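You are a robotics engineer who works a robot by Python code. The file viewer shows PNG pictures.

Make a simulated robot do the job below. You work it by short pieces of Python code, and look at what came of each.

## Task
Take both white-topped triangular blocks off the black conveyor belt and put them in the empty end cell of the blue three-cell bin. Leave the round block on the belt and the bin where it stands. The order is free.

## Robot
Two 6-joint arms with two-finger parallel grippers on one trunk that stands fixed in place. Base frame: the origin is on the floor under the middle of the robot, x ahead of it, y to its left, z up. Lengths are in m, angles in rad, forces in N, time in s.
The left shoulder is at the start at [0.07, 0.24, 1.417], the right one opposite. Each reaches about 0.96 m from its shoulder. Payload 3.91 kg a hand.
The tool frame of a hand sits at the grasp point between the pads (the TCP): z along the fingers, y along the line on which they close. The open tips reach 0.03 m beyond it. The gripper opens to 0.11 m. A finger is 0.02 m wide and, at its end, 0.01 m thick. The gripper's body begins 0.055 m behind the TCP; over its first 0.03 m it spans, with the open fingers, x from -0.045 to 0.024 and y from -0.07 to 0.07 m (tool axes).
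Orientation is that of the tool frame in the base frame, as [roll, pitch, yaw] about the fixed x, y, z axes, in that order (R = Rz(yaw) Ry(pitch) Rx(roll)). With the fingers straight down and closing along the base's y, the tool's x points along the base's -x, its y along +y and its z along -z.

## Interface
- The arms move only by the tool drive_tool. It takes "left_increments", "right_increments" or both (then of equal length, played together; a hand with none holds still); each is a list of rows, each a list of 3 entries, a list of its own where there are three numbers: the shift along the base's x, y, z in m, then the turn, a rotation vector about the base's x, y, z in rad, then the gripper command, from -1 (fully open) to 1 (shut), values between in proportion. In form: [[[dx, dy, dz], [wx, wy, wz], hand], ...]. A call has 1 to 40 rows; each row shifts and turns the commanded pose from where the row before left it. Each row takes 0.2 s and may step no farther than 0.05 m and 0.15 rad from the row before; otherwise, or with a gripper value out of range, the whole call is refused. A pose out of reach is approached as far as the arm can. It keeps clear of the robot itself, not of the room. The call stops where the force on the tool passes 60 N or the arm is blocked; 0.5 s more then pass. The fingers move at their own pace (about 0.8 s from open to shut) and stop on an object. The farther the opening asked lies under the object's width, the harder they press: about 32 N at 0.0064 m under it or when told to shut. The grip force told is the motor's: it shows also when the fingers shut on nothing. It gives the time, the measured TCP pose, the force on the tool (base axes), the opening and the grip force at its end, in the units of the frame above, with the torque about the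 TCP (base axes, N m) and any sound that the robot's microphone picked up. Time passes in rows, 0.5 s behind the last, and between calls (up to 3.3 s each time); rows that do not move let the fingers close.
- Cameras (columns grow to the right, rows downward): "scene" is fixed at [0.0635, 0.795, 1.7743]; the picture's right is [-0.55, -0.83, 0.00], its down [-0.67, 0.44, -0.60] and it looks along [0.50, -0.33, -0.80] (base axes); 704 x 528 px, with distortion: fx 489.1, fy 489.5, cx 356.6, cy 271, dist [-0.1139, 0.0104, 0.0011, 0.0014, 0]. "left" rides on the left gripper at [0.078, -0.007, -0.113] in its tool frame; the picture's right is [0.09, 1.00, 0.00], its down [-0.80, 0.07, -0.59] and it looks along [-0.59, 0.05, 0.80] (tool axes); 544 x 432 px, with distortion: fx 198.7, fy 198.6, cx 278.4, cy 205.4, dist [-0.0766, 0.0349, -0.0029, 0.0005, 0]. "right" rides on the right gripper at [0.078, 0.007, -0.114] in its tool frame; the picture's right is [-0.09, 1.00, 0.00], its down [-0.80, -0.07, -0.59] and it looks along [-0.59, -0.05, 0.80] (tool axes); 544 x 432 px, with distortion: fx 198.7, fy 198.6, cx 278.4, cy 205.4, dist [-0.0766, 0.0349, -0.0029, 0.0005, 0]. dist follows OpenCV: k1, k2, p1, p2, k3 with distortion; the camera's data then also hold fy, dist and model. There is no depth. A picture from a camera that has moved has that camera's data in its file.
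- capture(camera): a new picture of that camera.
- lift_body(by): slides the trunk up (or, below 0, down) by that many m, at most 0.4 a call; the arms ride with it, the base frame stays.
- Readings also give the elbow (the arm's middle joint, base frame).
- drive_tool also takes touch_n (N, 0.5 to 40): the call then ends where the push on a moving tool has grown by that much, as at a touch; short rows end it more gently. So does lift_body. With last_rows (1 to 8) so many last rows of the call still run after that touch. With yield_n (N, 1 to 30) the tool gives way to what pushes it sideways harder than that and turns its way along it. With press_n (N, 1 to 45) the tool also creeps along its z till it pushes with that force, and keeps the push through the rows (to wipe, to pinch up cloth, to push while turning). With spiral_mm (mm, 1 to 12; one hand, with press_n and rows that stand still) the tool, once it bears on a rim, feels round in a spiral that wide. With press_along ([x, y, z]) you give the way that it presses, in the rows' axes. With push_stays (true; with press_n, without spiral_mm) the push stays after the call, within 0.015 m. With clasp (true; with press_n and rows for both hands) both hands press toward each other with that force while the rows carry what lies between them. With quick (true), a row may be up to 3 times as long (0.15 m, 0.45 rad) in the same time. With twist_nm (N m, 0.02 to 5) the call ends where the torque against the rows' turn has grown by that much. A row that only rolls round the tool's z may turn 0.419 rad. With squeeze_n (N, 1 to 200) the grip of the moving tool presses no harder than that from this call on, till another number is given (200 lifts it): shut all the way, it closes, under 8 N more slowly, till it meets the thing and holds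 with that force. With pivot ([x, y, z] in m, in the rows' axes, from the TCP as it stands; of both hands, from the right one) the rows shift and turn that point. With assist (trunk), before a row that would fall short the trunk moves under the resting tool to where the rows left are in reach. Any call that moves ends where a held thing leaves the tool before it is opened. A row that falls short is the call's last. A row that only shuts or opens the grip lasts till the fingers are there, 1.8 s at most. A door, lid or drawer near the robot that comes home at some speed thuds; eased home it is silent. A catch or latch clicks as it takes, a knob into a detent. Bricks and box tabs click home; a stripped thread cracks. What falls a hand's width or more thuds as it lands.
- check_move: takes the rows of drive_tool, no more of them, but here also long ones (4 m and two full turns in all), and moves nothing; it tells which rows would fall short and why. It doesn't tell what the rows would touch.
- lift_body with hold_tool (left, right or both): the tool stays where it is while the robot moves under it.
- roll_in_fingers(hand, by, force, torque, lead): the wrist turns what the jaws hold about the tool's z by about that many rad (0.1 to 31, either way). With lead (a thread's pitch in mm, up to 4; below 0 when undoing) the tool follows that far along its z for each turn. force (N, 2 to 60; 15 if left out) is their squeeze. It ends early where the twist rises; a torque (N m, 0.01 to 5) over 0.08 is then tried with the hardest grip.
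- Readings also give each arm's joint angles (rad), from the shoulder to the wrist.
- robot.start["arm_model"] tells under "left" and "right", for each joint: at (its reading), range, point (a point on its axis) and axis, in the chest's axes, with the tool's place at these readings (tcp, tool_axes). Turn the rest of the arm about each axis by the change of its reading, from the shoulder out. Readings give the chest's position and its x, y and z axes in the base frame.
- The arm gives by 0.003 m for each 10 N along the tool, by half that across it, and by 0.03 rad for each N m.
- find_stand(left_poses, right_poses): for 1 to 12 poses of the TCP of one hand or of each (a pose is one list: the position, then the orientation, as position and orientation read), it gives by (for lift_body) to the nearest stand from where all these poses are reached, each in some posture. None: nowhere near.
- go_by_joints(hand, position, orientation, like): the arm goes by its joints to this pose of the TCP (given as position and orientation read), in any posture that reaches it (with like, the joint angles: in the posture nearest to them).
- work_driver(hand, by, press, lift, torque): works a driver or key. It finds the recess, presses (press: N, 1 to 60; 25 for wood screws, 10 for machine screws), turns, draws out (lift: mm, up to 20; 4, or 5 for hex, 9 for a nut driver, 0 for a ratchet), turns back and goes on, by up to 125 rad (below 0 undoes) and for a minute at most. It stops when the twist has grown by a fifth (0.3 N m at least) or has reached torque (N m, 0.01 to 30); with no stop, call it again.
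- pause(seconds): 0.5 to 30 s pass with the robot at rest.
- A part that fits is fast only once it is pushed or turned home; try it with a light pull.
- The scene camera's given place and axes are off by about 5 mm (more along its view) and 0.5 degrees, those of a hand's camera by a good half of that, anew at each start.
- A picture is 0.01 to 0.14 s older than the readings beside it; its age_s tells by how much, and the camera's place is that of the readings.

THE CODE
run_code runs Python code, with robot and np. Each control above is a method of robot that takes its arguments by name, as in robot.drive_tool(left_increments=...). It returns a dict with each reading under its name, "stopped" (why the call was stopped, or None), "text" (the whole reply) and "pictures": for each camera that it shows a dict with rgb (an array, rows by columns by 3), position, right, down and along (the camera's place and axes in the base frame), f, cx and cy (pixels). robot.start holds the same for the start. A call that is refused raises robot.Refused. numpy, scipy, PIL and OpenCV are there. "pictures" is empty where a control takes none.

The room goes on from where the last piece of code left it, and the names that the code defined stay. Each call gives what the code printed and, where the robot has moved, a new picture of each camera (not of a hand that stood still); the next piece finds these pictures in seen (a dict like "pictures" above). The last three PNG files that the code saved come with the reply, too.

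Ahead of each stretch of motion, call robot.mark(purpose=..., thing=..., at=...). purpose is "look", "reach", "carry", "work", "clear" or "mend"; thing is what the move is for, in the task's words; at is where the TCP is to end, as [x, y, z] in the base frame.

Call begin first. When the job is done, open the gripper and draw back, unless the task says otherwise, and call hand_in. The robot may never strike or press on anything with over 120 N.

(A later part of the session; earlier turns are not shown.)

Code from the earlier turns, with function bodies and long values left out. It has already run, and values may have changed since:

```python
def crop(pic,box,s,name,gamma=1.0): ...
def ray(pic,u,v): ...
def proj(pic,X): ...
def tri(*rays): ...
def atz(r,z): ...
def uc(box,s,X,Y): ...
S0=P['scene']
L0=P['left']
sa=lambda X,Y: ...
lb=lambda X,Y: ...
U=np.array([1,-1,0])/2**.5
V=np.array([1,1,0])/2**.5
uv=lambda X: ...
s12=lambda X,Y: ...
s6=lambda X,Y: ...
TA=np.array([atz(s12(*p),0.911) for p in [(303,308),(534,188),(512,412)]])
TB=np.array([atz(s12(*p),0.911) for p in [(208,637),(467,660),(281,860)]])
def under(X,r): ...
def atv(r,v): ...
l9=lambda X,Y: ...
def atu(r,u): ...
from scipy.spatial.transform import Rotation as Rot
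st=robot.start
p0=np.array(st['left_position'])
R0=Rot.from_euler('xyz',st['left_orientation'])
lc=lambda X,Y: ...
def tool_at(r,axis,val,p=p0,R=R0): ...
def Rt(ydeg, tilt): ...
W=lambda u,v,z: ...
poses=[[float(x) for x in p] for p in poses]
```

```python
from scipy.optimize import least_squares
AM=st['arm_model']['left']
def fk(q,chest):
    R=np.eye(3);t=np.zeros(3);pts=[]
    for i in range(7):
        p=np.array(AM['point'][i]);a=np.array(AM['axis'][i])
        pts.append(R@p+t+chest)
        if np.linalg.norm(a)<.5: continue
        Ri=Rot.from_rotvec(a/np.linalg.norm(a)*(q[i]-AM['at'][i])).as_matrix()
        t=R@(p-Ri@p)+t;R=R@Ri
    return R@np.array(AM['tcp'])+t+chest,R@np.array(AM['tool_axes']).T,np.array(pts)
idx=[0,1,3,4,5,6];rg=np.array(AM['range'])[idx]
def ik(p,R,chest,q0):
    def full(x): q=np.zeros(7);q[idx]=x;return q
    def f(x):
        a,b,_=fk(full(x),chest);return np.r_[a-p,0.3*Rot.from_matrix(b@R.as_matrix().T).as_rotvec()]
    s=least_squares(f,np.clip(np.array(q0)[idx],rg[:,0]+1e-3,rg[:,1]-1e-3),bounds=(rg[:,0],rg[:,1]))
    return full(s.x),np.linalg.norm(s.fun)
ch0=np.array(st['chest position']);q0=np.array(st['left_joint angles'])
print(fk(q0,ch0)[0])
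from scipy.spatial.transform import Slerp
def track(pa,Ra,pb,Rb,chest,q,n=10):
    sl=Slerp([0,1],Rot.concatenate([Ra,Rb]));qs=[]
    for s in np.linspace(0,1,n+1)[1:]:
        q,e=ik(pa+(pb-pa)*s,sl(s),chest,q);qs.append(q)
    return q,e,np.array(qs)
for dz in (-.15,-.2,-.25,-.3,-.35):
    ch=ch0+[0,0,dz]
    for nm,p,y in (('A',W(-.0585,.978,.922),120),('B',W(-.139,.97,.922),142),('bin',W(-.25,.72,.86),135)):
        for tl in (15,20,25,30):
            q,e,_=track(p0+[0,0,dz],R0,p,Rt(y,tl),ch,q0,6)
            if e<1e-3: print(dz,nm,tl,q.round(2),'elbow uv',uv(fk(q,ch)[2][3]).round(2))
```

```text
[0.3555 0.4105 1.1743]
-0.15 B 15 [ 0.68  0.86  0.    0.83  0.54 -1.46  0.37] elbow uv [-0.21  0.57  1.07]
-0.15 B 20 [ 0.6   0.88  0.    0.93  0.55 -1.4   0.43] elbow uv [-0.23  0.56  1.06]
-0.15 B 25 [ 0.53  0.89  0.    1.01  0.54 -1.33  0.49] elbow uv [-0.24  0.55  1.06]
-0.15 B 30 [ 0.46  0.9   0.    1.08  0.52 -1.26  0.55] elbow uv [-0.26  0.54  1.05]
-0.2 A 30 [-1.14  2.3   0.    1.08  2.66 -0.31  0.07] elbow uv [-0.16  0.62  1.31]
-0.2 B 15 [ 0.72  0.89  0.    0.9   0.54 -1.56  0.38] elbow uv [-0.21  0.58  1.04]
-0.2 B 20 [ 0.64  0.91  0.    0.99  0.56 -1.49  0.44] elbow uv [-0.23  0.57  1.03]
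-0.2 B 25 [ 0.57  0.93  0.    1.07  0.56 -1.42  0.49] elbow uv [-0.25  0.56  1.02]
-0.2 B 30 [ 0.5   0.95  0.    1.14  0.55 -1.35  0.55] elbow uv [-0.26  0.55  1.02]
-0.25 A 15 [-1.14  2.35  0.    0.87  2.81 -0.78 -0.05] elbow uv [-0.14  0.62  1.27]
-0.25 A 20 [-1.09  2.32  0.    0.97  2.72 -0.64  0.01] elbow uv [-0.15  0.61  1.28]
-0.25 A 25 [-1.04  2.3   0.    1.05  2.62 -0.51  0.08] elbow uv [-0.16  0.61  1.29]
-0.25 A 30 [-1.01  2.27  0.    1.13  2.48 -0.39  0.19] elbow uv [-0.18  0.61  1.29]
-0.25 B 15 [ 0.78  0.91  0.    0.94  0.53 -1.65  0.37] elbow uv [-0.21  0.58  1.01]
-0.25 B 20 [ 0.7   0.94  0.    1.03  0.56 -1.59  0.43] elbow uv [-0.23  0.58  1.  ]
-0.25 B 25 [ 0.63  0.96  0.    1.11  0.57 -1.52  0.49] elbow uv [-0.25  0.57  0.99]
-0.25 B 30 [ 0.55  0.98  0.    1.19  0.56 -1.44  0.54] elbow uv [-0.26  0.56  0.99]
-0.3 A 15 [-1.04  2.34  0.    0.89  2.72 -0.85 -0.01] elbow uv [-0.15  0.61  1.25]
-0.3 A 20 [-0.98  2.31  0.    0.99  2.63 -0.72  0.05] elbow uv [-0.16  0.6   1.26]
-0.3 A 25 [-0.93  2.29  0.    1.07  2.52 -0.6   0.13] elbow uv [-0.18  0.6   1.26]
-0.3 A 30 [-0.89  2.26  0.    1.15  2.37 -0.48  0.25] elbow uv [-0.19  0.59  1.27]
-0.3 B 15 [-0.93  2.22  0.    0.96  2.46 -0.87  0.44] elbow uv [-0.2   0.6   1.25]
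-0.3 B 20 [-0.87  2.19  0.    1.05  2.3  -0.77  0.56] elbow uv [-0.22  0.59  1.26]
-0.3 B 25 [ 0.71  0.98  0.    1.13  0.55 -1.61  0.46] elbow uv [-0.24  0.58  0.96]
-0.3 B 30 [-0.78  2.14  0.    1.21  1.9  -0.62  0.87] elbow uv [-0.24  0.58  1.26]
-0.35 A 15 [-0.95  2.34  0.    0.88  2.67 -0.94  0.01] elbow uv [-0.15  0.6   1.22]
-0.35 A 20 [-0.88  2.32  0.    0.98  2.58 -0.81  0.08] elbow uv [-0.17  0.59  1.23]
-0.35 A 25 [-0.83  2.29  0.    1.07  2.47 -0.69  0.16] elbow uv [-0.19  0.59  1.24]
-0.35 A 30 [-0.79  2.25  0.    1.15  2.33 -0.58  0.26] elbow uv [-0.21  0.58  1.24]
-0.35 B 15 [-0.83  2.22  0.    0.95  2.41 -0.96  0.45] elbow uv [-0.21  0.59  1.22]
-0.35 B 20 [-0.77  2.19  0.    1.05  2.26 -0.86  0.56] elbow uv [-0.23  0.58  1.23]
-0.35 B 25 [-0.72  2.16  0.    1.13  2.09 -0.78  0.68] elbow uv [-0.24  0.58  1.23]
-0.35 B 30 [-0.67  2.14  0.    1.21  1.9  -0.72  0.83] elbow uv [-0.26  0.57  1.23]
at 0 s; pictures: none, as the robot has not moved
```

```python
qd=np.array([.6,.9,0,.9,.5,-1.3,.4]);qu=np.array([-.9,2.1,0,1.0,2.2,-.7,.5])
for dz in (0,-.03,-.06,-.09,-.12,-.15):
    ch=ch0+[0,0,dz]
    for nm,p,y in (('A',W(-.0585,.978,.922),120),('B',W(-.139,.97,.922),142),('bin',W(-.25,.71,.865),135),('binup',W(-.25,.72,.935),135)):
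        out=[]
        for tl in (5,10,15,20,25,30,35):
            for b,qq in (('d',qd),('u',qu)):
                q,e=ik(p+[0,0,.006],Rt(y,tl),ch,qq)
                if e<5e-4: out.append(f'{tl}{b}({q[1]:.2f},{q[3]:.2f})')
        print(dz,nm,' '.join(out))
```

```text
0 A 20d(0.66,0.38) 25d(0.67,0.54) 30d(0.68,0.64) 35d(0.68,0.72)
0 B 15d(0.73,0.33) 20d(0.74,0.53) 25d(0.75,0.65) 30d(0.75,0.74) 35d(0.75,0.80)
0 bin 5d(1.10,1.43) 5u(1.10,1.43) 10d(1.11,1.48) 10u(1.11,1.48) 15d(1.12,1.52) 15u(1.12,1.52) 20d(1.12,1.55) 20u(1.12,1.55) 25d(1.11,1.58) 25u(1.11,1.58) 30d(1.09,1.60) 30u(1.09,1.60) 35d(1.06,1.62) 35u(1.06,1.62)
0 binup 5d(1.47,1.55) 5u(1.67,1.55)
-0.03 A 15d(0.67,0.36) 20d(0.68,0.55) 25d(0.70,0.67) 30d(0.71,0.76) 35d(0.71,0.82)
-0.03 B 10d(0.75,0.27) 15d(0.76,0.52) 20d(0.77,0.66) 25d(0.78,0.76) 30d(0.78,0.84) 35d(0.78,0.90)
-0.03 bin 5d(1.22,1.50) 10d(1.25,1.55) 15d(1.27,1.59) 15u(1.27,1.59) 20d(1.28,1.63) 20u(1.28,1.63) 25d(1.27,1.65) 25u(1.27,1.65) 30d(1.25,1.68) 30u(1.25,1.68) 35d(1.21,1.69) 35u(1.21,1.69)
-0.03 binup 
-0.06 A 10d(0.68,0.27) 15d(0.69,0.52) 20d(0.71,0.66) 25d(0.72,0.76) 30d(0.74,0.84) 35d(0.74,0.91)
-0.06 B 10d(0.78,0.47) 15d(0.79,0.63) 20d(0.80,0.75) 25d(0.81,0.84) 30d(0.82,0.92) 35d(0.82,0.98)
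-0.06 bin 5d(1.42,1.57) 5u(1.72,1.57) 35d(1.57,1.76) 35u(1.57,1.76)
-0.06 binup 
-0.09 A 10d(0.70,0.45) 15d(0.72,0.62) 20d(0.73,0.75) 25d(0.75,0.84) 30d(0.76,0.92) 35d(0.77,0.98)
-0.09 B 5d(0.78,0.37) 10d(0.80,0.58) 15d(0.82,0.72) 20d(0.83,0.83) 25d(0.84,0.91) 30d(0.85,0.99) 35d(0.85,1.05)
-0.09 bin 
-0.09 binup 
-0.12 A 5d(0.69,0.32) 10d(0.72,0.56) 15d(0.74,0.70) 20d(0.75,0.81) 25d(0.77,0.90) 30d(0.79,0.98) 35d(0.80,1.04)
-0.12 B 5d(0.81,0.49) 10d(0.82,0.66) 15d(0.84,0.79) 20d(0.86,0.89) 25d(0.87,0.97) 30d(0.88,1.04) 35d(0.89,1.10)
-0.12 bin 
-0.12 binup 
-0.15 A 5d(0.71,0.44) 10d(0.73,0.63) 15d(0.75,0.76) 20d(0.77,0.87) 25d(0.79,0.95) 30d(0.81,1.03) 35d(0.83,1.09)
-0.15 B 5d(0.83,0.57) 10d(0.85,0.72) 15d(0.86,0.84) 20d(0.88,0.94) 25d(0.90,1.02) 30d(0.91,1.09) 35d(0.92,1.15)
-0.15 bin 
-0.15 binup
at 0 s; pictures: none, as the robot has not moved
```

```python
from scipy.interpolate import BPoly
def grip(w): return float(np.clip(1-2*w/0.11,-1,1))
def bez(ctrl,Ra,Rb,n,g0,g1=None,ease=True):
    ctrl=np.array(ctrl,float);g1=g0 if g1 is None else g1
    B=BPoly(ctrl[:,None,:],[0,1]);tt=np.linspace(0,1,400);pp=B(tt)
    L=np.r_[0,np.cumsum(np.linalg.norm(np.diff(pp,axis=0),axis=1))]
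    s=np.linspace(0,1,n+1)
    if ease: s=0.35*s+0.65*(1-np.cos(np.pi*s))/2
    pts=B(np.interp(s*L[-1],L,tt)) if L[-1]>1e-9 else B(s)
    Rs=Slerp([0,1],Rot.concatenate([Ra,Rb]))(np.clip(s,0,1))
    return [[(pts[i+1]-pts[i]).tolist(),(Rs[i+1]*Rs[i].inv()).as_rotvec().tolist(),float(g0+(g1-g0)*s[i+1])] for i in range(n)]
for nm,pg,Rg in (('B',W(-.139,.967,.922),Rt(142,22)),('A',W(-.0615,.975,.922),Rt(120,25))):
    pre=pg-0.06*Rg.apply([0,0,1])
    rows=bez([p0,p0+[.12,0.03,-.08],pre-0.08*Rg.apply([0,0,1]),pre],R0,Rg,14,-1,grip(.065))
    rows+=bez([pre,pg],Rg,Rg,2,grip(.065))
    up=W(-.25,.725,.93);Rb=Rt(135,22)
    rows+=bez([pg,pg+[0,0,.06],W(-.1,.72,.96),up],Rg,Rb,12,grip(.065))
    rows+=bez([up,up-[0,0,.07]],Rb,Rb,3,grip(.065))
    print(nm,robot.check_move(left_increments=rows))
```

```text
B {'stopped': None, 'text': 'left hand would fall short: row 11, 12, 13, 14, 15, 16, 22, 23, 24, 25, 26, 27, 28 (row 11: joint 1 at its end (1 is at the shoulder); short by 0.013 m and 0.017 rad; another posture of the arm reaches the last pose; with assist the robot looks for a place from which the rows are in reach)', 'left hand would fall short': 'row 11, 12, 13, 14, 15, 16, 22, 23, 24, 25, 26, 27, 28 (row 11: joint 1 at its end (1 is at the shoulder); short by 0.013 m and 0.017 rad; another posture of the arm reaches the last pose; with assist the robot looks for a place from which the rows are in reach)', 'pictures': {}}
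A {'stopped': None, 'text': 'left hand would fall short: row 11, 12, 13, 14, 15, 16, 22, 23, 24, 25, 26, 27, 28 (row 11: joint 1 at its end (1 is at the shoulder); short by 0.026 m and 0.035 rad; another posture of the arm reaches the last pose; with assist the robot looks for a place from which the rows are in reach)', 'left hand would fall short': 'row 11, 12, 13, 14, 15, 16, 22, 23, 24, 25, 26, 27, 28 (row 11: joint 1 at its end (1 is at the shoulder); short by 0.026 m and 0.035 rad; another posture of the arm reaches the last pose; with assist the robot looks for a place from which the rows are in reach)', 'pictures': {}}
at 0 s; pictures: scene
```

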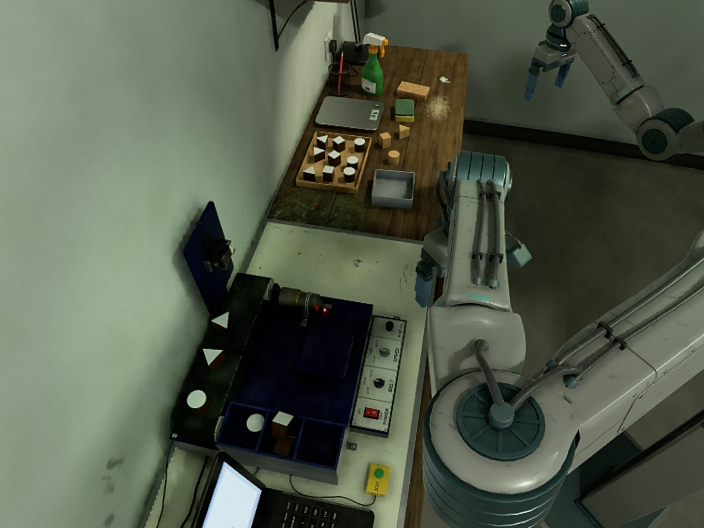

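```python
from scipy.optimize import differential_evolution
def sep(P,Q):
    best=-9
    for A,B in ((P,Q),(Q,P)):
        c=A.mean(0)
        for i in range(len(A)):
            e=A[i]-A[i-1];n=np.array([e[1],-e[0]]);n/=np.linalg.norm(n)
            if n@(A[i]-c)<0:n=-n
            best=max(best,((B-A[i])@n).min())
    return best
def shapes(c,psi,sgn,tilt,a=.044,ov=.014,op=.004,depth=.019):
    # cell frame (u,v); psi: yaw from nominal; sgn=+1 vertex toward tool +y (-u)
    h=a*.866;t=np.radians(tilt)
    y=np.array([-np.cos(psi),-np.sin(psi)]);x=np.array([np.sin(psi),-np.cos(psi)])
    T=np.array([c+sgn*y*h/2,c-sgn*y*h/2+x*a/2,c-sgn*y*h/2-x*a/2])
    rect=lambda x0,x1,y0,y1:np.array([c+x*x0+y*y0,c+x*x1+y*y0,c+x*x1+y*y1,c+x*x0+y*y1])
    xt=-ov/2*np.tan(t);hw=.01/np.cos(t);yi=h/2+op/2
    low=[rect(xt-.01*np.cos(t),xt+ov*np.tan(t)+hw,s*yi,s*(yi+.01)) for s in(1,-1)]
    hi=[rect(xt+.027*np.sin(t)-.01*np.cos(t),xt+(ov+depth)*np.tan(t)+hw,s*yi,s*(yi+.016)) for s in(1,-1)]
    return T,low,hi
def clear(z,t1,t2,Lu=.079,Lv=.074,**k):
    T1,l1,h1=shapes(z[:2],z[2],1,t1,**k);T2,l2,h2=shapes(z[3:5],z[5],-1,t2,**k)
    wall=lambda P:(np.array([Lu,Lv])/2-np.abs(P)).min()
    return np.array([wall(T1),wall(np.vstack(l1+h1)),wall(T2),wall(np.vstack(l2+h2)),sep(T1,T2),min(sep(T1,q) for q in l2)])
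for t1,t2,lim in ((20,25,.6),(20,25,1.3),(20,30,1.3)):
  for seed in (0,1):
    r=differential_evolution(lambda z:-clear(z,t1,t2).min(),[(-.025,.025),(-.025,.025),(-lim,lim)]*2,seed=seed,maxiter=120,popsize=12,tol=1e-3,polish=False)
    print(t1,t2,lim,r.x,clear(r.x,t1,t2))
```

```text
20 25 0.6 [-0.0001 -0.0126  0.0105  0.0001  0.0127  0.0005] [0.0026 0.0023 0.0023 0.0023 0.0025 0.0023]
20 25 0.6 [-0.0001 -0.0128  0.0107  0.0001  0.0126  0.0002] [0.0024 0.0023 0.0024 0.0023 0.0026 0.0023]
20 25 1.3 [-0.0001 -0.0127  0.0106  0.0001  0.0126  0.0003] [0.0025 0.0023 0.0024 0.0023 0.0025 0.0023]
20 25 1.3 [ 0.0109  0.0045 -1.0252 -0.0104  0.0057  0.8863] [-0.0001 -0.0006  0.     -0.0006 -0.0006 -0.0006]
20 30 1.3 [-0.0001 -0.0128  0.011   0.0001  0.0126 -0.    ] [0.0024 0.0023 0.0024 0.0023 0.0026 0.0023]
20 30 1.3 [-0.0001 -0.0129  0.011   0.0001  0.0126 -0.    ] [0.0023 0.0023 0.0024 0.0023 0.0026 0.0023]
at 0 s; pictures: none, as the robot has not moved
```

```python
camT=dict(p=R0.inv().apply(L0['position']-p0),r=R0.inv().apply(L0['right']),d=R0.inv().apply(L0['down']),a=R0.inv().apply(L0['along']))
def cam_at(p,R):
    c=dict(L0);c.update(position=p+R.apply(camT['p']),right=R.apply(camT['r']),down=R.apply(camT['d']),along=R.apply(camT['a']));return c
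pts=np.array([TA.mean(0),TB.mean(0),W(0,.975,1.014),W(-.208,.689,.868),W(-.293,.689,.868),W(-.293,.77,.868)])
for u,v,z,y,tl in [(-.12,.76,1.05,135,8),(-.14,.78,1.03,140,12),(-.14,.8,1.02,142,15),(-.14,.85,1.02,142,15),(-.145,.88,1.02,142,18),(-.145,.92,1.01,142,20),(-.143,.945,.985,142,20)]:
    p=W(u,v,z);R=Rt(y,tl);q,e=ik(p+[0,0,.006],R,ch0,qd)
    print((u,v,z,y,tl),q.round(2),round(e,4),proj(cam_at(p,R),pts).round().tolist())
q,e=ik(W(-.145,.88,1.026),Rt(142,18),ch0,qd)
for s in np.linspace(0,1,9):
    a,b,c=fk(q0+(q-q0)*s,ch0);print(uv(a),b[:,2],uv(c[3]))
```

```text
(-0.12, 0.76, 1.05, 135, 8) [-0.11  1.21  0.    1.69  1.1  -1.42  0.91] 0.0 [[239.0, 232.0], [280.0, 233.0], [192.0, 276.0], [361.0, 54.0], [431.0, 62.0], [397.0, 129.0]]
(-0.14, 0.78, 1.03, 140, 12) [-0.14  1.2   0.    1.63  1.03 -1.33  0.96] 0.0 [[217.0, 221.0], [261.0, 224.0], [160.0, 269.0], [367.0, 24.0], [444.0, 43.0], [396.0, 120.0]]
(-0.14, 0.8, 1.02, 142, 15) [-0.07  1.13  0.    1.58  0.92 -1.35  0.95] 0.0 [[212.0, 211.0], [259.0, 216.0], [150.0, 262.0], [393.0, -17.0], [483.0, 9.0], [410.0, 107.0]]
(-0.14, 0.85, 1.02, 142, 15) [ 0.13  1.02  0.    1.39  0.83 -1.42  0.76] 0.0 [[210.0, 192.0], [263.0, 198.0], [137.0, 245.0], [489.0, -226.0], [646.0, -188.0], [446.0, 57.0]]
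(-0.145, 0.88, 1.02, 142, 18) [ 0.2   0.98  0.    1.3   0.76 -1.38  0.69] 0.0 [[205.0, 172.0], [263.0, 178.0], [123.0, 228.0], [1039.0, -1439.0], [1434.0, -1119.0], [492.0, -6.0]]
(-0.145, 0.92, 1.01, 142, 20) [ 0.35  0.91  0.    1.12  0.65 -1.33  0.57] 0.0 [[200.0, 152.0], [267.0, 159.0], [97.0, 214.0], [46450.0, -96872.0], [31205.0, -35447.0], [719.0, -245.0]]
(-0.143, 0.945, 0.985, 142, 20) [ 0.46  0.84  0.    0.93  0.57 -1.26  0.47] 0.0 [[193.0, 151.0], [271.0, 159.0], [58.0, 228.0], [3479136504.0, -6708456690.0], [7961506.0, -8588974.0], [1786.0, -1218.0]]
[-0.0389  0.5416  1.1743] [ 0.0045  0.0015 -1.    ] [-0.3946  0.5241  1.4237]
[-0.0327  0.6051  1.1709] [ 0.1114  0.0184 -0.9936] [-0.3978  0.5203  1.3939]
[-0.0361  0.6656  1.1663] [ 0.1951  0.049  -0.9796] [-0.3971  0.517   1.3637]
[-0.0476  0.7209  1.1581] [ 0.2534  0.0883 -0.9633] [-0.3925  0.5142  1.3337]
[-0.0651  0.7698  1.1447] [ 0.2857  0.1311 -0.9493] [-0.384   0.512   1.3043]
[-0.0861  0.8108  1.1248] [ 0.293   0.1721 -0.9405] [-0.3718  0.5103  1.2759]
[-0.108   0.8431  1.0981] [ 0.2775  0.2067 -0.9382] [-0.3561  0.509   1.2488]
[-0.1284  0.8663  1.0649] [ 0.2422  0.2312 -0.9423] [-0.3368  0.5081  1.2234]
[-0.145  0.88   1.026] [ 0.1903  0.2435 -0.9511] [-0.3145  0.5074  1.2001]
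at 0 s; pictures: none, as the robot has not moved
```

```python
pw=W(-.14,.79,1.04);Rw=Rt(140,14)
q,e=ik(pw+[0,0,.006],Rw,ch0,qd);print(q,e,proj(cam_at(pw,Rw),pts).round().tolist())
assert e<1e-3
robot.mark(purpose='reach',thing='near white-topped triangular block',at=W(-.139,.97,.924).tolist())
r=robot.go_by_joints(hand='left',position=pw.tolist(),orientation=Rw.as_euler('xyz').tolist(),like=q.tolist())
print(r['text'])
```

```text
[-0.128   1.2153  0.      1.6321  1.0086 -1.324   0.9655] 5.401392163751079e-11 [[218.0, 209.0], [262.0, 213.0], [163.0, 255.0], [373.0, -0.0], [455.0, 19.0], [400.0, 105.0]]
clock: 2.8
left_position: [0.4608, 0.6575, 1.0402]
left_orientation: [-3.141, 0.245, -2.266]
left_wrist_force: [0.3, -0.1, 0.2]
left_moment: [0.0, -0.05, 0.0]
left_width: 0.1099
left_grasp_force: 0.1
left_joint angles: [-0.143, 1.227, 0.0, 1.642, 1.012, -1.309, 0.981]
left_elbow: [0.0699, 0.6293, 1.2759]
right_position: [0.724, -0.2392, 1.1026]
right_orientation: [-3.14, -0.001, -3.14]
right_wrist_force: [1.1, -0.2, -0.3]
right_moment: [0.01, -0.02, 0.02]
right_width: 0.1101
right_grasp_force: 0.1
right_joint angles: [0.836, 0.002, 0.0, 1.182, 0.0, -2.016, 0.0]
right_elbow: [0.3903, -0.2401, 1.1564]
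trunk travel left (down, up): [-0.912, 0.028]
chest position: [0.0042, 0.0019, 1.4168]
chest axes: [[1.0, 0.0, -0.0028], [0.0, 1.0, -0.0016], [0.0028, 0.0016, 1.0]]
at 3 s; pictures: scene, left
```

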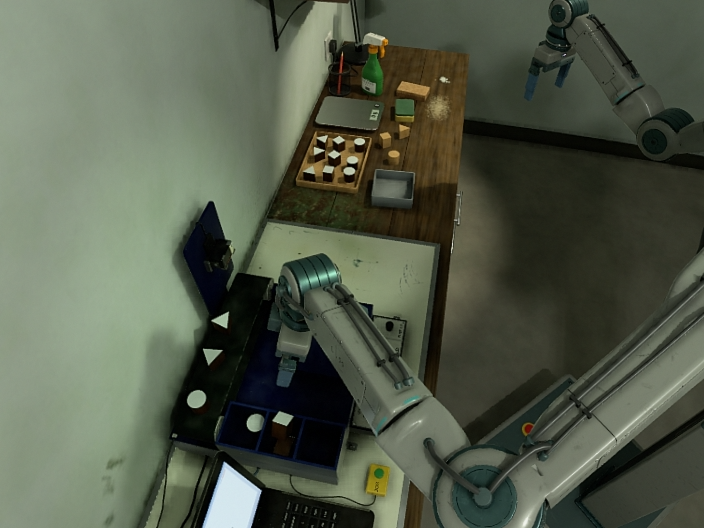

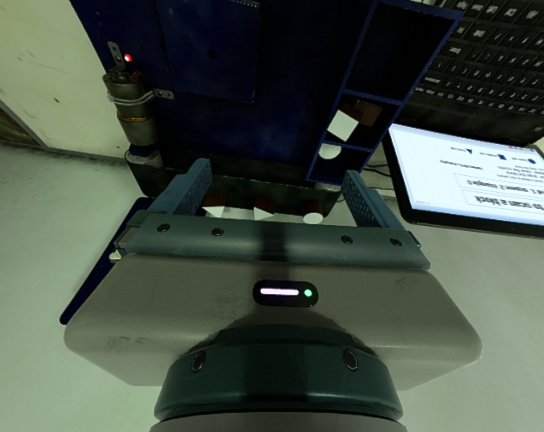

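```python
L1=seen['left'];S1=seen['scene'];last=r
crop(L1,(320,0,480,150),7,'a.png',0.5)
crop(L1,(190,170,340,235),9,'b.png',0.55)
crop(L1,(50,180,170,335),7,'c.png',0.55)
```

```text
at 3 s; pictures: a.png, b.png, c.png
```

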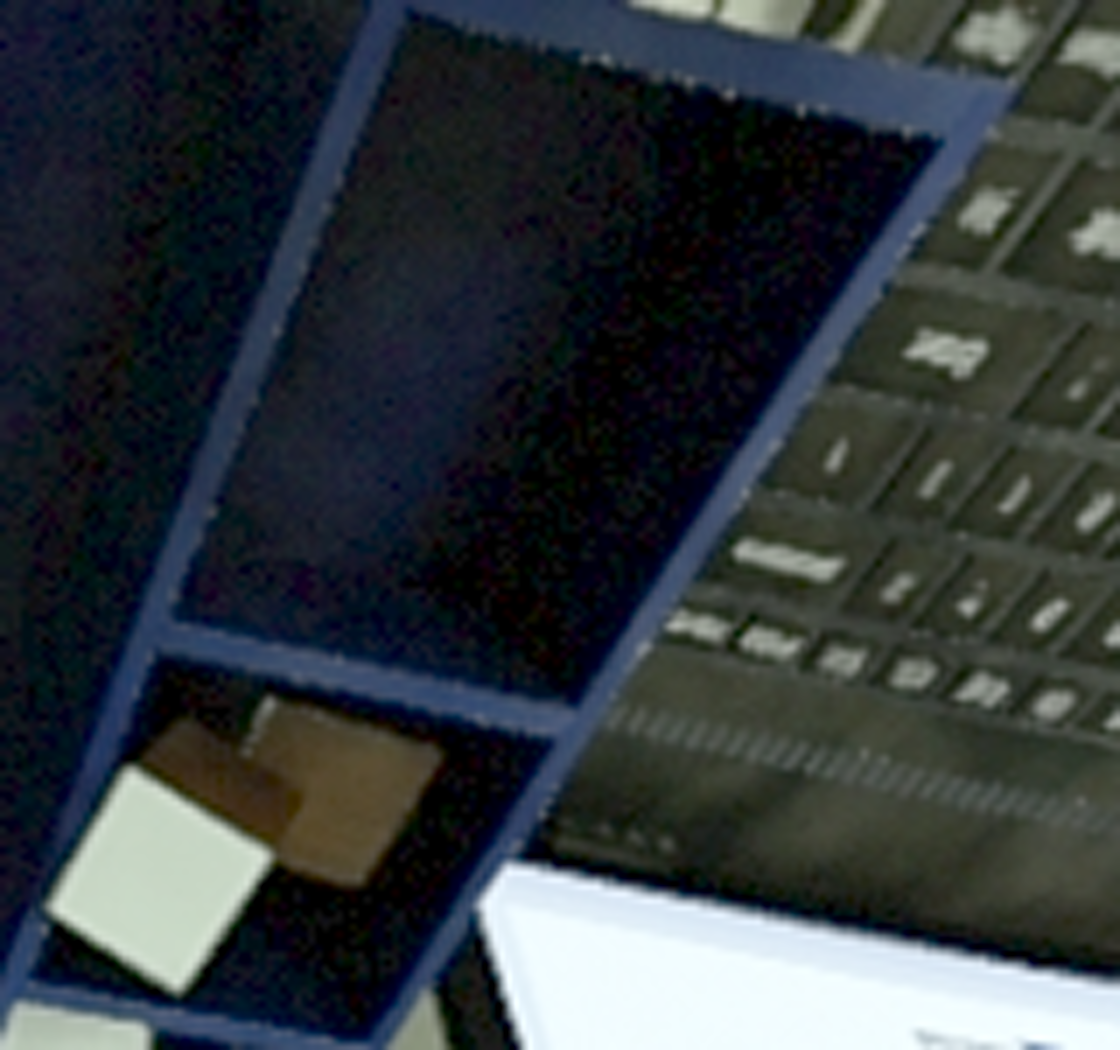

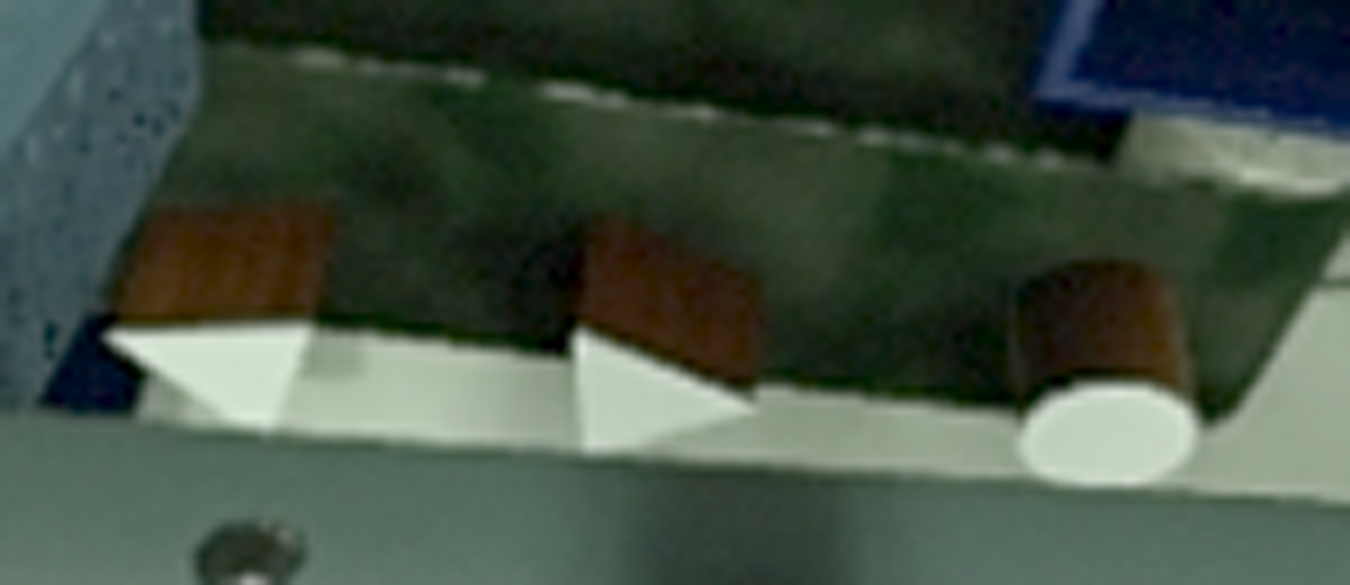

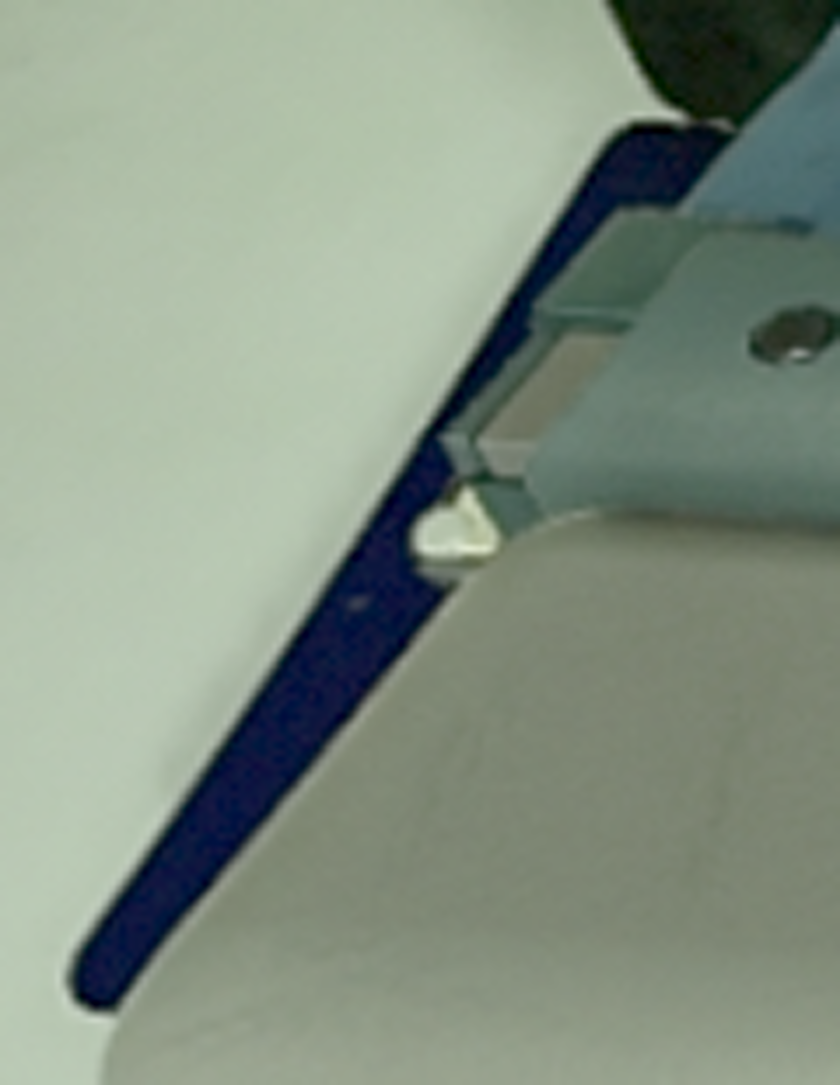

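```python
a1=lambda X,Y:ray(L1,*uc((320,0),7,X,Y))
b1=lambda X,Y:ray(L1,*uc((190,170),9,X,Y))
c1=lambda X,Y:ray(L1,*uc((50,180),7,X,Y))
def T3(n,*r):
    X,e=tri(*r);print(n,uv(X),e);return X
T3('eo',a1(1020,82),sa(706,877),lb(793,241))
T3('di',a1(157,635),sa(578,673),lb(672,494))
T3('do',a1(585,725),sa(538,835),lb(828,397))
T3('bi',b1(1035,100),sa(283,605),lb(745,683))
T3('cube',a1(160,880),sa(492,673),lb(730,540))
for z in (.866,.868,.87):print('inner',[uv(atz(a1(*p),z)) for p in [(408,12),(945,140),(577,707),(173,618)]])
T3('A-v',b1(100,334),s12(534,188));T3('A-n',b1(314,321),s12(512,412))
X=T3('B-n',b1(574,324),s12(467,660),l9(238,957));Y=T3('B-v',b1(765,408),s12(281,860),l9(392,922))
print(under(X,b1(592,208)),under(Y,b1(765,295)))
T3('round',b1(1108,435),sa(147,596),l9(662,788))
T3('plate top far',c1(75,1000),s6(305,125));T3('plate low far',c1(620,125),s6(440,520))
T3('sensor white',c1(450,535),s6(430,410));T3('sensor grey',c1(435,572),s6(415,372))
```

```text
eo [-0.2931  0.6867  0.872 ] [0.003, 0.0038, 0.0009]
di [-0.2114  0.7697  0.8675] [0.0026, 0.0023, 0.0007]
do [-0.2905  0.7673  0.8723] [0.0029, 0.0021, 0.0015]
bi [-0.2077  0.9238  0.8666] [0.0007, 0.0006, 0.0005]
cube [-0.2246  0.8072  0.8803] [0.0027, 0.0024, 0.0003]
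inner [array([-0.2125,  0.6892,  0.866 ]), array([-0.2927,  0.6892,  0.866 ]), array([-0.2923,  0.7639,  0.866 ]), array([-0.213 ,  0.7644,  0.866 ])]
inner [array([-0.2118,  0.6892,  0.868 ]), array([-0.2914,  0.6891,  0.868 ]), array([-0.291 ,  0.7634,  0.868 ]), array([-0.2123,  0.7638,  0.868 ])]
inner [array([-0.2111,  0.6892,  0.87  ]), array([-0.2902,  0.6891,  0.87  ]), array([-0.2897,  0.7628,  0.87  ]), array([-0.2117,  0.7632,  0.87  ])]
A-v [-0.0299  0.9814  0.9088] [0.002, 0.002]
A-n [-0.0726  0.9704  0.9069] [0.0023, 0.0023]
B-n [-0.1224  0.9594  0.9096] [0.0008, 0.0007, 0.0003]
B-v [-0.1628  0.9775  0.9091] [0.0016, 0.0014, 0.0007]
(array([0.5919, 0.7649, 0.8789]), [0.0001, 0.0001]) (array([0.5767, 0.8059, 0.8805]), [0.0008, 0.0008])
round [-0.2336  0.9725  0.9112] [0.0002, 0.0003, 0.0004]
plate top far [0.1069 1.0293 1.0926] [0.0048, 0.0048]
plate low far [0.1143 1.0331 0.8668] [0.0041, 0.0041]
sensor white [0.06   0.9825 1.0147] [0.0075, 0.0075]
sensor grey [0.0675 0.9913 1.0202] [0.0047, 0.0047]
at 3 s; pictures: none, as the robot has not moved
```

```python
def pose(r): return np.array(r['left_position']),Rot.from_euler('xyz',r['left_orientation'])
def brief(r):
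    p,R=pose(r);print('stopped',r['stopped'],'uv',uv(p),'ori',np.degrees(r['left_orientation']).round(1),'F',r['left_wrist_force'],'M',r['left_moment'],'w',r['left_width'],'gf',r['left_grasp_force'],'q',r['left_joint angles'],'chest',r['chest position'],{k:v for k,v in r.items() if k not in st})
cp,cR=pw.copy(),Rw
def go(rows,**k):
    global last,cp,cR
    last=robot.drive_tool(left_increments=rows,**k)
    for d,w,g in rows: cp=cp+np.array(d);cR=Rot.from_rotvec(w)*cR
    brief(last);return last
RB=Rt(142,20);pB=W(-.144,.9707,.925)
pre=pB-0.045*RB.apply([0,0,1])
rows=bez([cp,W(-.14,.87,1.035),pre-0.04*RB.apply([0,0,1]),pre],cR,RB,8,-1,grip(.064))
c=robot.check_move(left_increments=rows+bez([pre,pB],RB,RB,2,grip(.064)));print(c['text'])
if 'fall short' not in c['text'] or 'no row' in c['text']:
    robot.mark(purpose='reach',thing='near white-topped triangular block',at=pB.tolist())
    go(rows)
```

```text
every row is in reach
stopped None uv [-0.1401  0.9547  0.9679] ori [ 180.    19.8 -128.3] F [-0.2, -0.7, 0.3] M [0.01, 0.01, 0.01] w 0.064 gf 0.1 q [0.504, 0.813, 0.0, 0.846, 0.546, -1.211, 0.431] chest [0.0051, 0.0019, 1.4157] {"left joints allow a turn about the tool's z of": [3.316, -2.443]}
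at 5 s; pictures: scene, left
```

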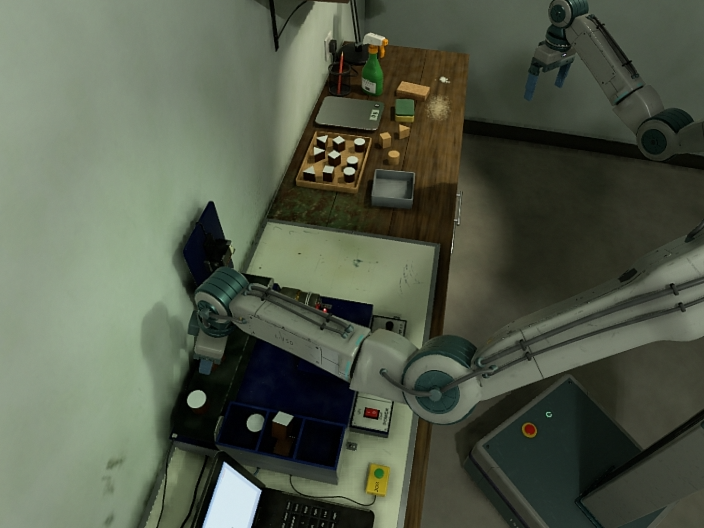

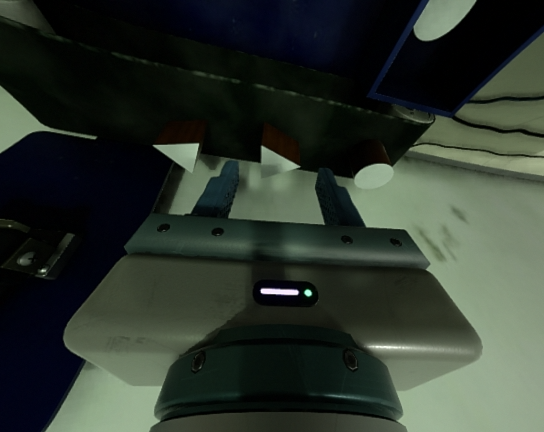

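```python
L2=seen['left'];S2=seen['scene'];r1=r;r2=last
crop(L2,(140,105,410,220),6,'a.png',0.7)
crop(L2,(0,120,190,432),4,'b.png',0.45)
crop(L2,(340,0,490,130),7,'c.png',0.5)
```

```text
at 5 s; pictures: a.png, b.png, c.png
```

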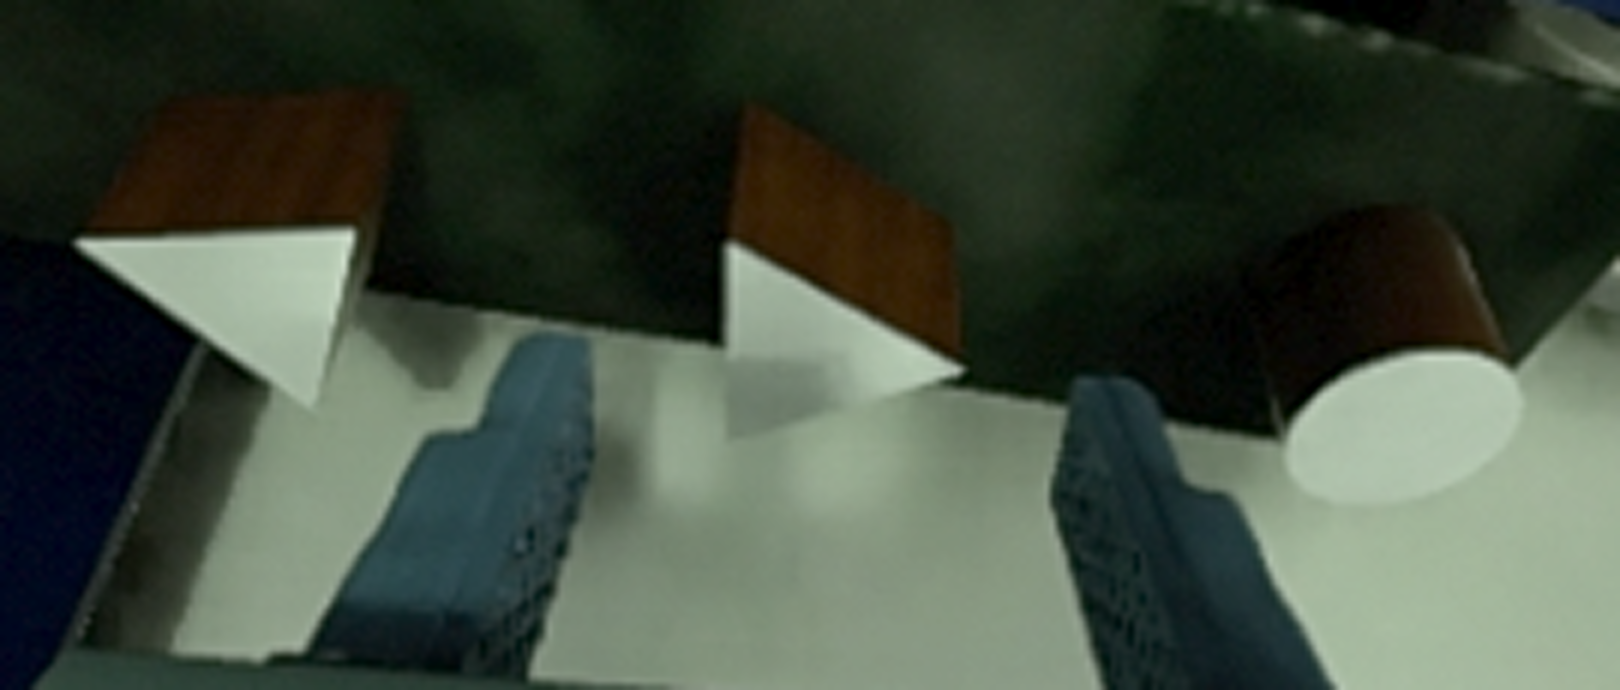

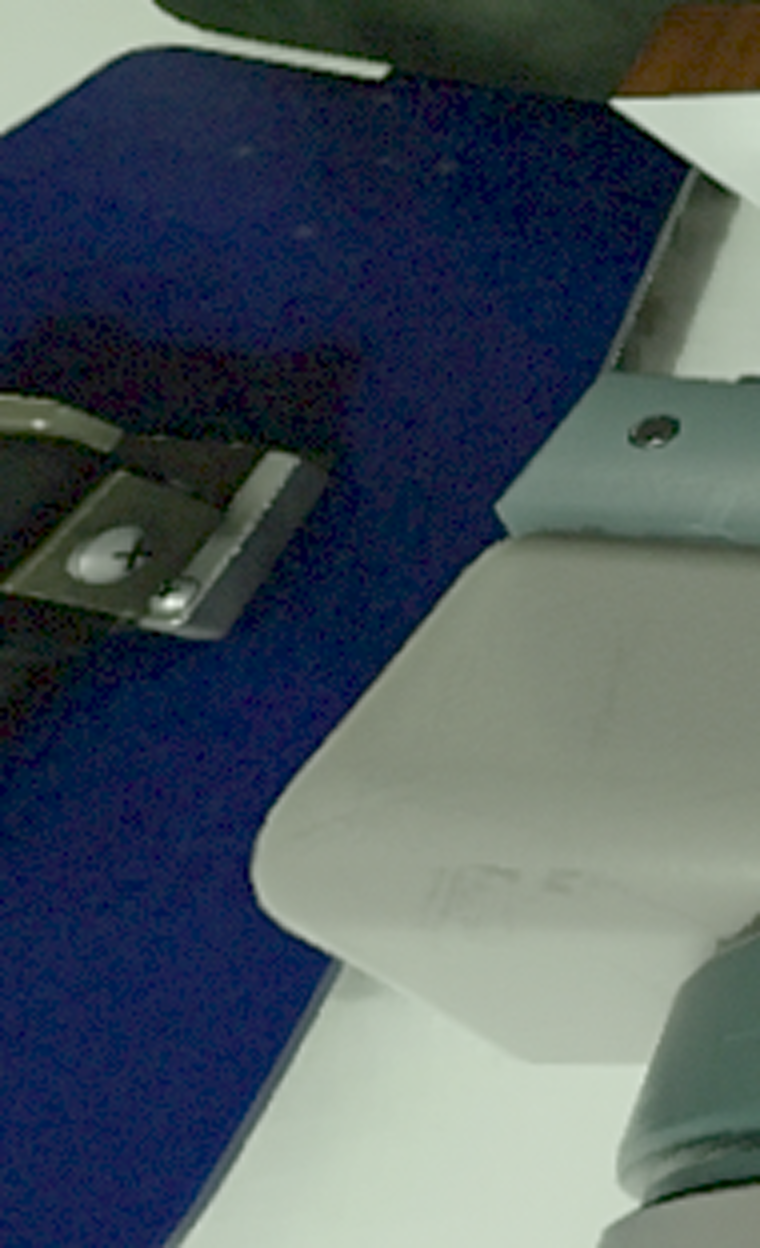

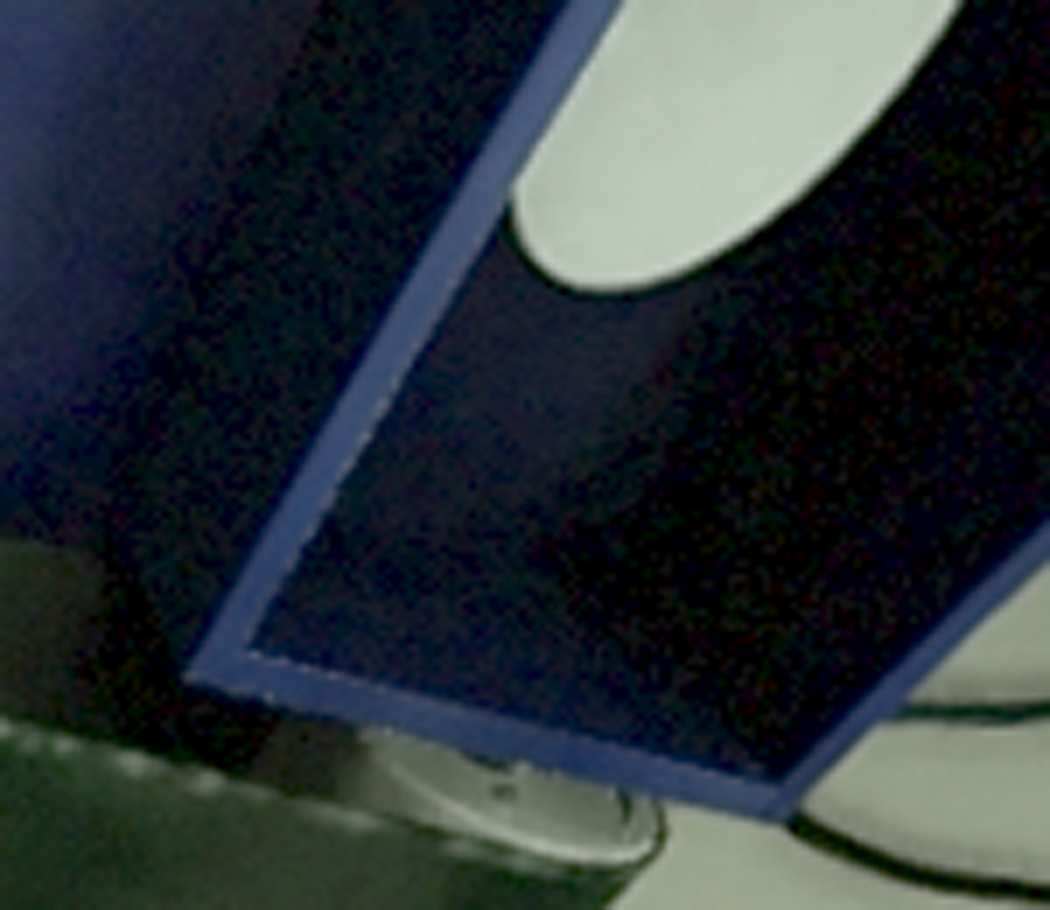

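```python
PIC={'S':S0,'0':L0,'1':L1,'2':L2}
CR={'sa':('S',(160,250),4),'s12':('S',(185,295),12),'s6':('S',(160,180),6),'lb':('0',(240,20),4),'l9':('0',(380,120),9),'a1':('1',(320,0),7),'b1':('1',(190,170),9),'c1':('1',(50,180),7),'f1':('1',(0,0),1),'a2':('2',(140,105),6),'b2':('2',(0,120),4),'c2':('2',(340,0),7)}
OBS={
'Av':[('s12',534,188),('b1',100,334),('a2',70,241)],
'An':[('s12',512,412),('b1',314,321),('a2',355,228)],
'Af':[('s12',303,308),('a2',313,412)],
'Bn':[('s12',467,660),('l9',238,957),('b1',574,324),('a2',727,238)],
'Bv':[('s12',281,860),('l9',392,922),('b1',765,408),('a2',968,371)],
'Bf':[('s12',208,637),('l9',312,1035),('a2',725,442)],
'rd':[('sa',147,596),('l9',662,788),('b1',1108,435),('a2',1403,428)],
'bi':[('sa',283,605),('lb',745,683),('b1',1035,100),('c2',185,680)],
'bo':[('sa',222,772),('lb',890,598),('c2',783,822)],
'eo':[('a1',1020,82),('sa',706,877),('lb',793,241)],
'ei':[('sa',748,700),('lb',608,374)],
'di':[('a1',150,632),('sa',578,673),('lb',672,494)],
'do':[('a1',580,725),('sa',538,835),('lb',828,397)],
'cube':[('a1',160,880),('sa',492,673),('lb',730,540)],
'led':[('sa',659,241),('lb',265,738),('f1',128,57.5)],
'hole':[('sa',661,407),('lb',397,636),('f1',211.5,54)],
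'green':[('sa',876,892),('lb',555,148)],
'power':[('sa',847,654),('lb',396,362)],
'rbin':[('sa',383,691),('l9',415,408)],
}
def corr(pic,x):
    M=np.array([pic['right'],pic['down'],pic['along']]).T
    M2=M@Rot.from_rotvec(x[3:6]).as_matrix();c=dict(pic)
    c.update(position=pic['position']+M@x[:3],right=M2[:,0],down=M2[:,1],along=M2[:,2]);return c
def px(o): k,b,s=CR[o[0]];return k,np.array(uc(b,s,o[1],o[2]))
# finger tip corners: symmetric about the tool's y=0
FING=[(uc((140,105),6,588,334),uc((140,105),6,1074,376),.032),(uc((100,140),4,443,76),uc((100,140),4,985,121),.055)]
camTool=cam_at(np.zeros(3),Rot.identity())
def BA():
    names=list(OBS);X0=[tri(*[ray(PIC[px(o)[0]],*px(o)[1]) for o in OBS[n]])[0] for n in names]
    def f(x):
        C={k:corr(p,x[:6] if k=='S' else x[6:12]) for k,p in PIC.items()}
        res=[x[:3]/.005,x[3:6]/.007,x[6:9]/.003,x[9:12]/.004,[(x[12]-.01)/.0007,(x[13]-.03)/.002]]
        ct=corr(camTool,x[6:12])
        for a,b,h in FING: res.append((proj(ct,np.array([[x[12],-h,x[13]],[x[12],h,x[13]]]))-[a,b]).ravel()/.5)
        for i,n in enumerate(names):
            for o in OBS[n]:
                k,p=px(o);res.append((proj(C[k],x[14+3*i:17+3*i])[0]-p)/.45)
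        return np.concatenate(res)
    s=least_squares(f,np.r_[np.zeros(12),.01,.03,np.ravel(X0)],loss='soft_l1',x_scale=.001)
    print(s.x[:14],'rms',np.sqrt(np.mean(s.fun**2)),np.abs(s.fun).max())
    return s.x[:6],s.x[6:12],{n:s.x[14+3*i:17+3*i] for i,n in enumerate(names)}
xs,xl,PT=BA()
for n,p in PT.items():print(n,uv(p))
def cr(*o): k,p=px(o);return ray(corr(PIC[k],xs if k=='S' else xl),*p)
for t in 'AB':
    T=np.array([PT[t+k] for k in 'vnf']);m=(T[1]+T[2])/2;c=T.mean(0)
    print(t,'mid',uv((m+T[0])/2),'h',np.linalg.norm(T[0]-m),'side',np.linalg.norm(T[1]-T[2]),[np.degrees(np.arctan2(*(T[i]-c)[1::-1]))%120 for i in range(3)])
print(under(PT['Bn'],cr('a2',745,100)),under(PT['An'],cr('a2',405,88)))
print('inner',[uv(atz(cr('a1',*p),PT['di'][2])) for p in [(408,12),(945,140),(577,707),(173,618)]])
T3('brk low',cr('b2',297,457),cr('s6',315,545));T3('brk top',cr('b2',185,625),cr('s6',290,488));T3('brk back',cr('b2',222,637),cr('s6',265,485));T3('screw',cr('b2',110,555),cr('s6',338,508))
T3('plate top far',cr('c1',75,1000),cr('s6',305,125));T3('sensor white',cr('c1',450,535),cr('s6',430,410))
```

```text
[ 0.0048 -0.0017  0.0027  0.0033  0.0005 -0.0032  0.0001  0.0013 -0.001
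 -0.0063  0.0044 -0.005   0.0101  0.0301] rms 0.8160318062353465 3.694097431405731
Av [-0.0347  0.9702  0.9233]
An [-0.0751  0.9593  0.9229]
Af [-0.0626  1.0026  0.9204]
Bn [-0.124   0.9488  0.9242]
Bv [-0.1628  0.9666  0.9227]
Bf [-0.1295  0.9918  0.9232]
rd [-0.2318  0.9611  0.924 ]
bi [-0.2058  0.9141  0.8809]
bo [-0.2912  0.9118  0.8821]
eo [-0.2889  0.6842  0.8807]
ei [-0.2046  0.6842  0.881 ]
di [-0.2079  0.7653  0.878 ]
do [-0.2862  0.7629  0.8821]
cube [-0.2217  0.8008  0.8929]
led [0.0676 0.7965 0.8234]
hole [-0.0509  0.764   0.8538]
green [-0.2533  0.61    0.7801]
power [-0.1361  0.6472  0.7834]
rbin [-0.2314  0.8573  0.863 ]
A mid [-0.0518  0.9756  0.9224] h 0.03575708603255715 side 0.04511249619412779 [np.float64(57.620004410112784), np.float64(60.79720268638806), np.float64(56.51606662065912)]
B mid [-0.1448  0.9685  0.9232] h 0.03621292892914328 side 0.04337665820615308 [np.float64(20.818818059823883), np.float64(21.050677900351957), np.float64(22.866667485154526)]
(array([0.5831, 0.7587, 0.8939]), [0.0002, 0.0002]) (array([0.6254, 0.731 , 0.8919]), [0.0004, 0.0004])
inner [array([-0.2092,  0.6902,  0.878 ]), array([-0.2863,  0.6896,  0.878 ]), array([-0.2866,  0.7616,  0.878 ]), array([-0.2103,  0.7625,  0.878 ])]
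brk low [0.0089 1.0083 0.9931] [0.0006, 0.0006]
brk top [0.0089 1.0096 1.0237] [0.0006, 0.0006]
brk back [0.0086 1.018  1.0241] [0.0002, 0.0002]
screw [0.0104 0.9939 1.0164] [0.0005, 0.0005]
plate top far [0.1031 1.023  1.0984] [0.0011, 0.0011]
sensor white [0.0559 0.9753 1.0226] [0.0039, 0.0039]
at 5 s; pictures: none, as the robot has not moved
```

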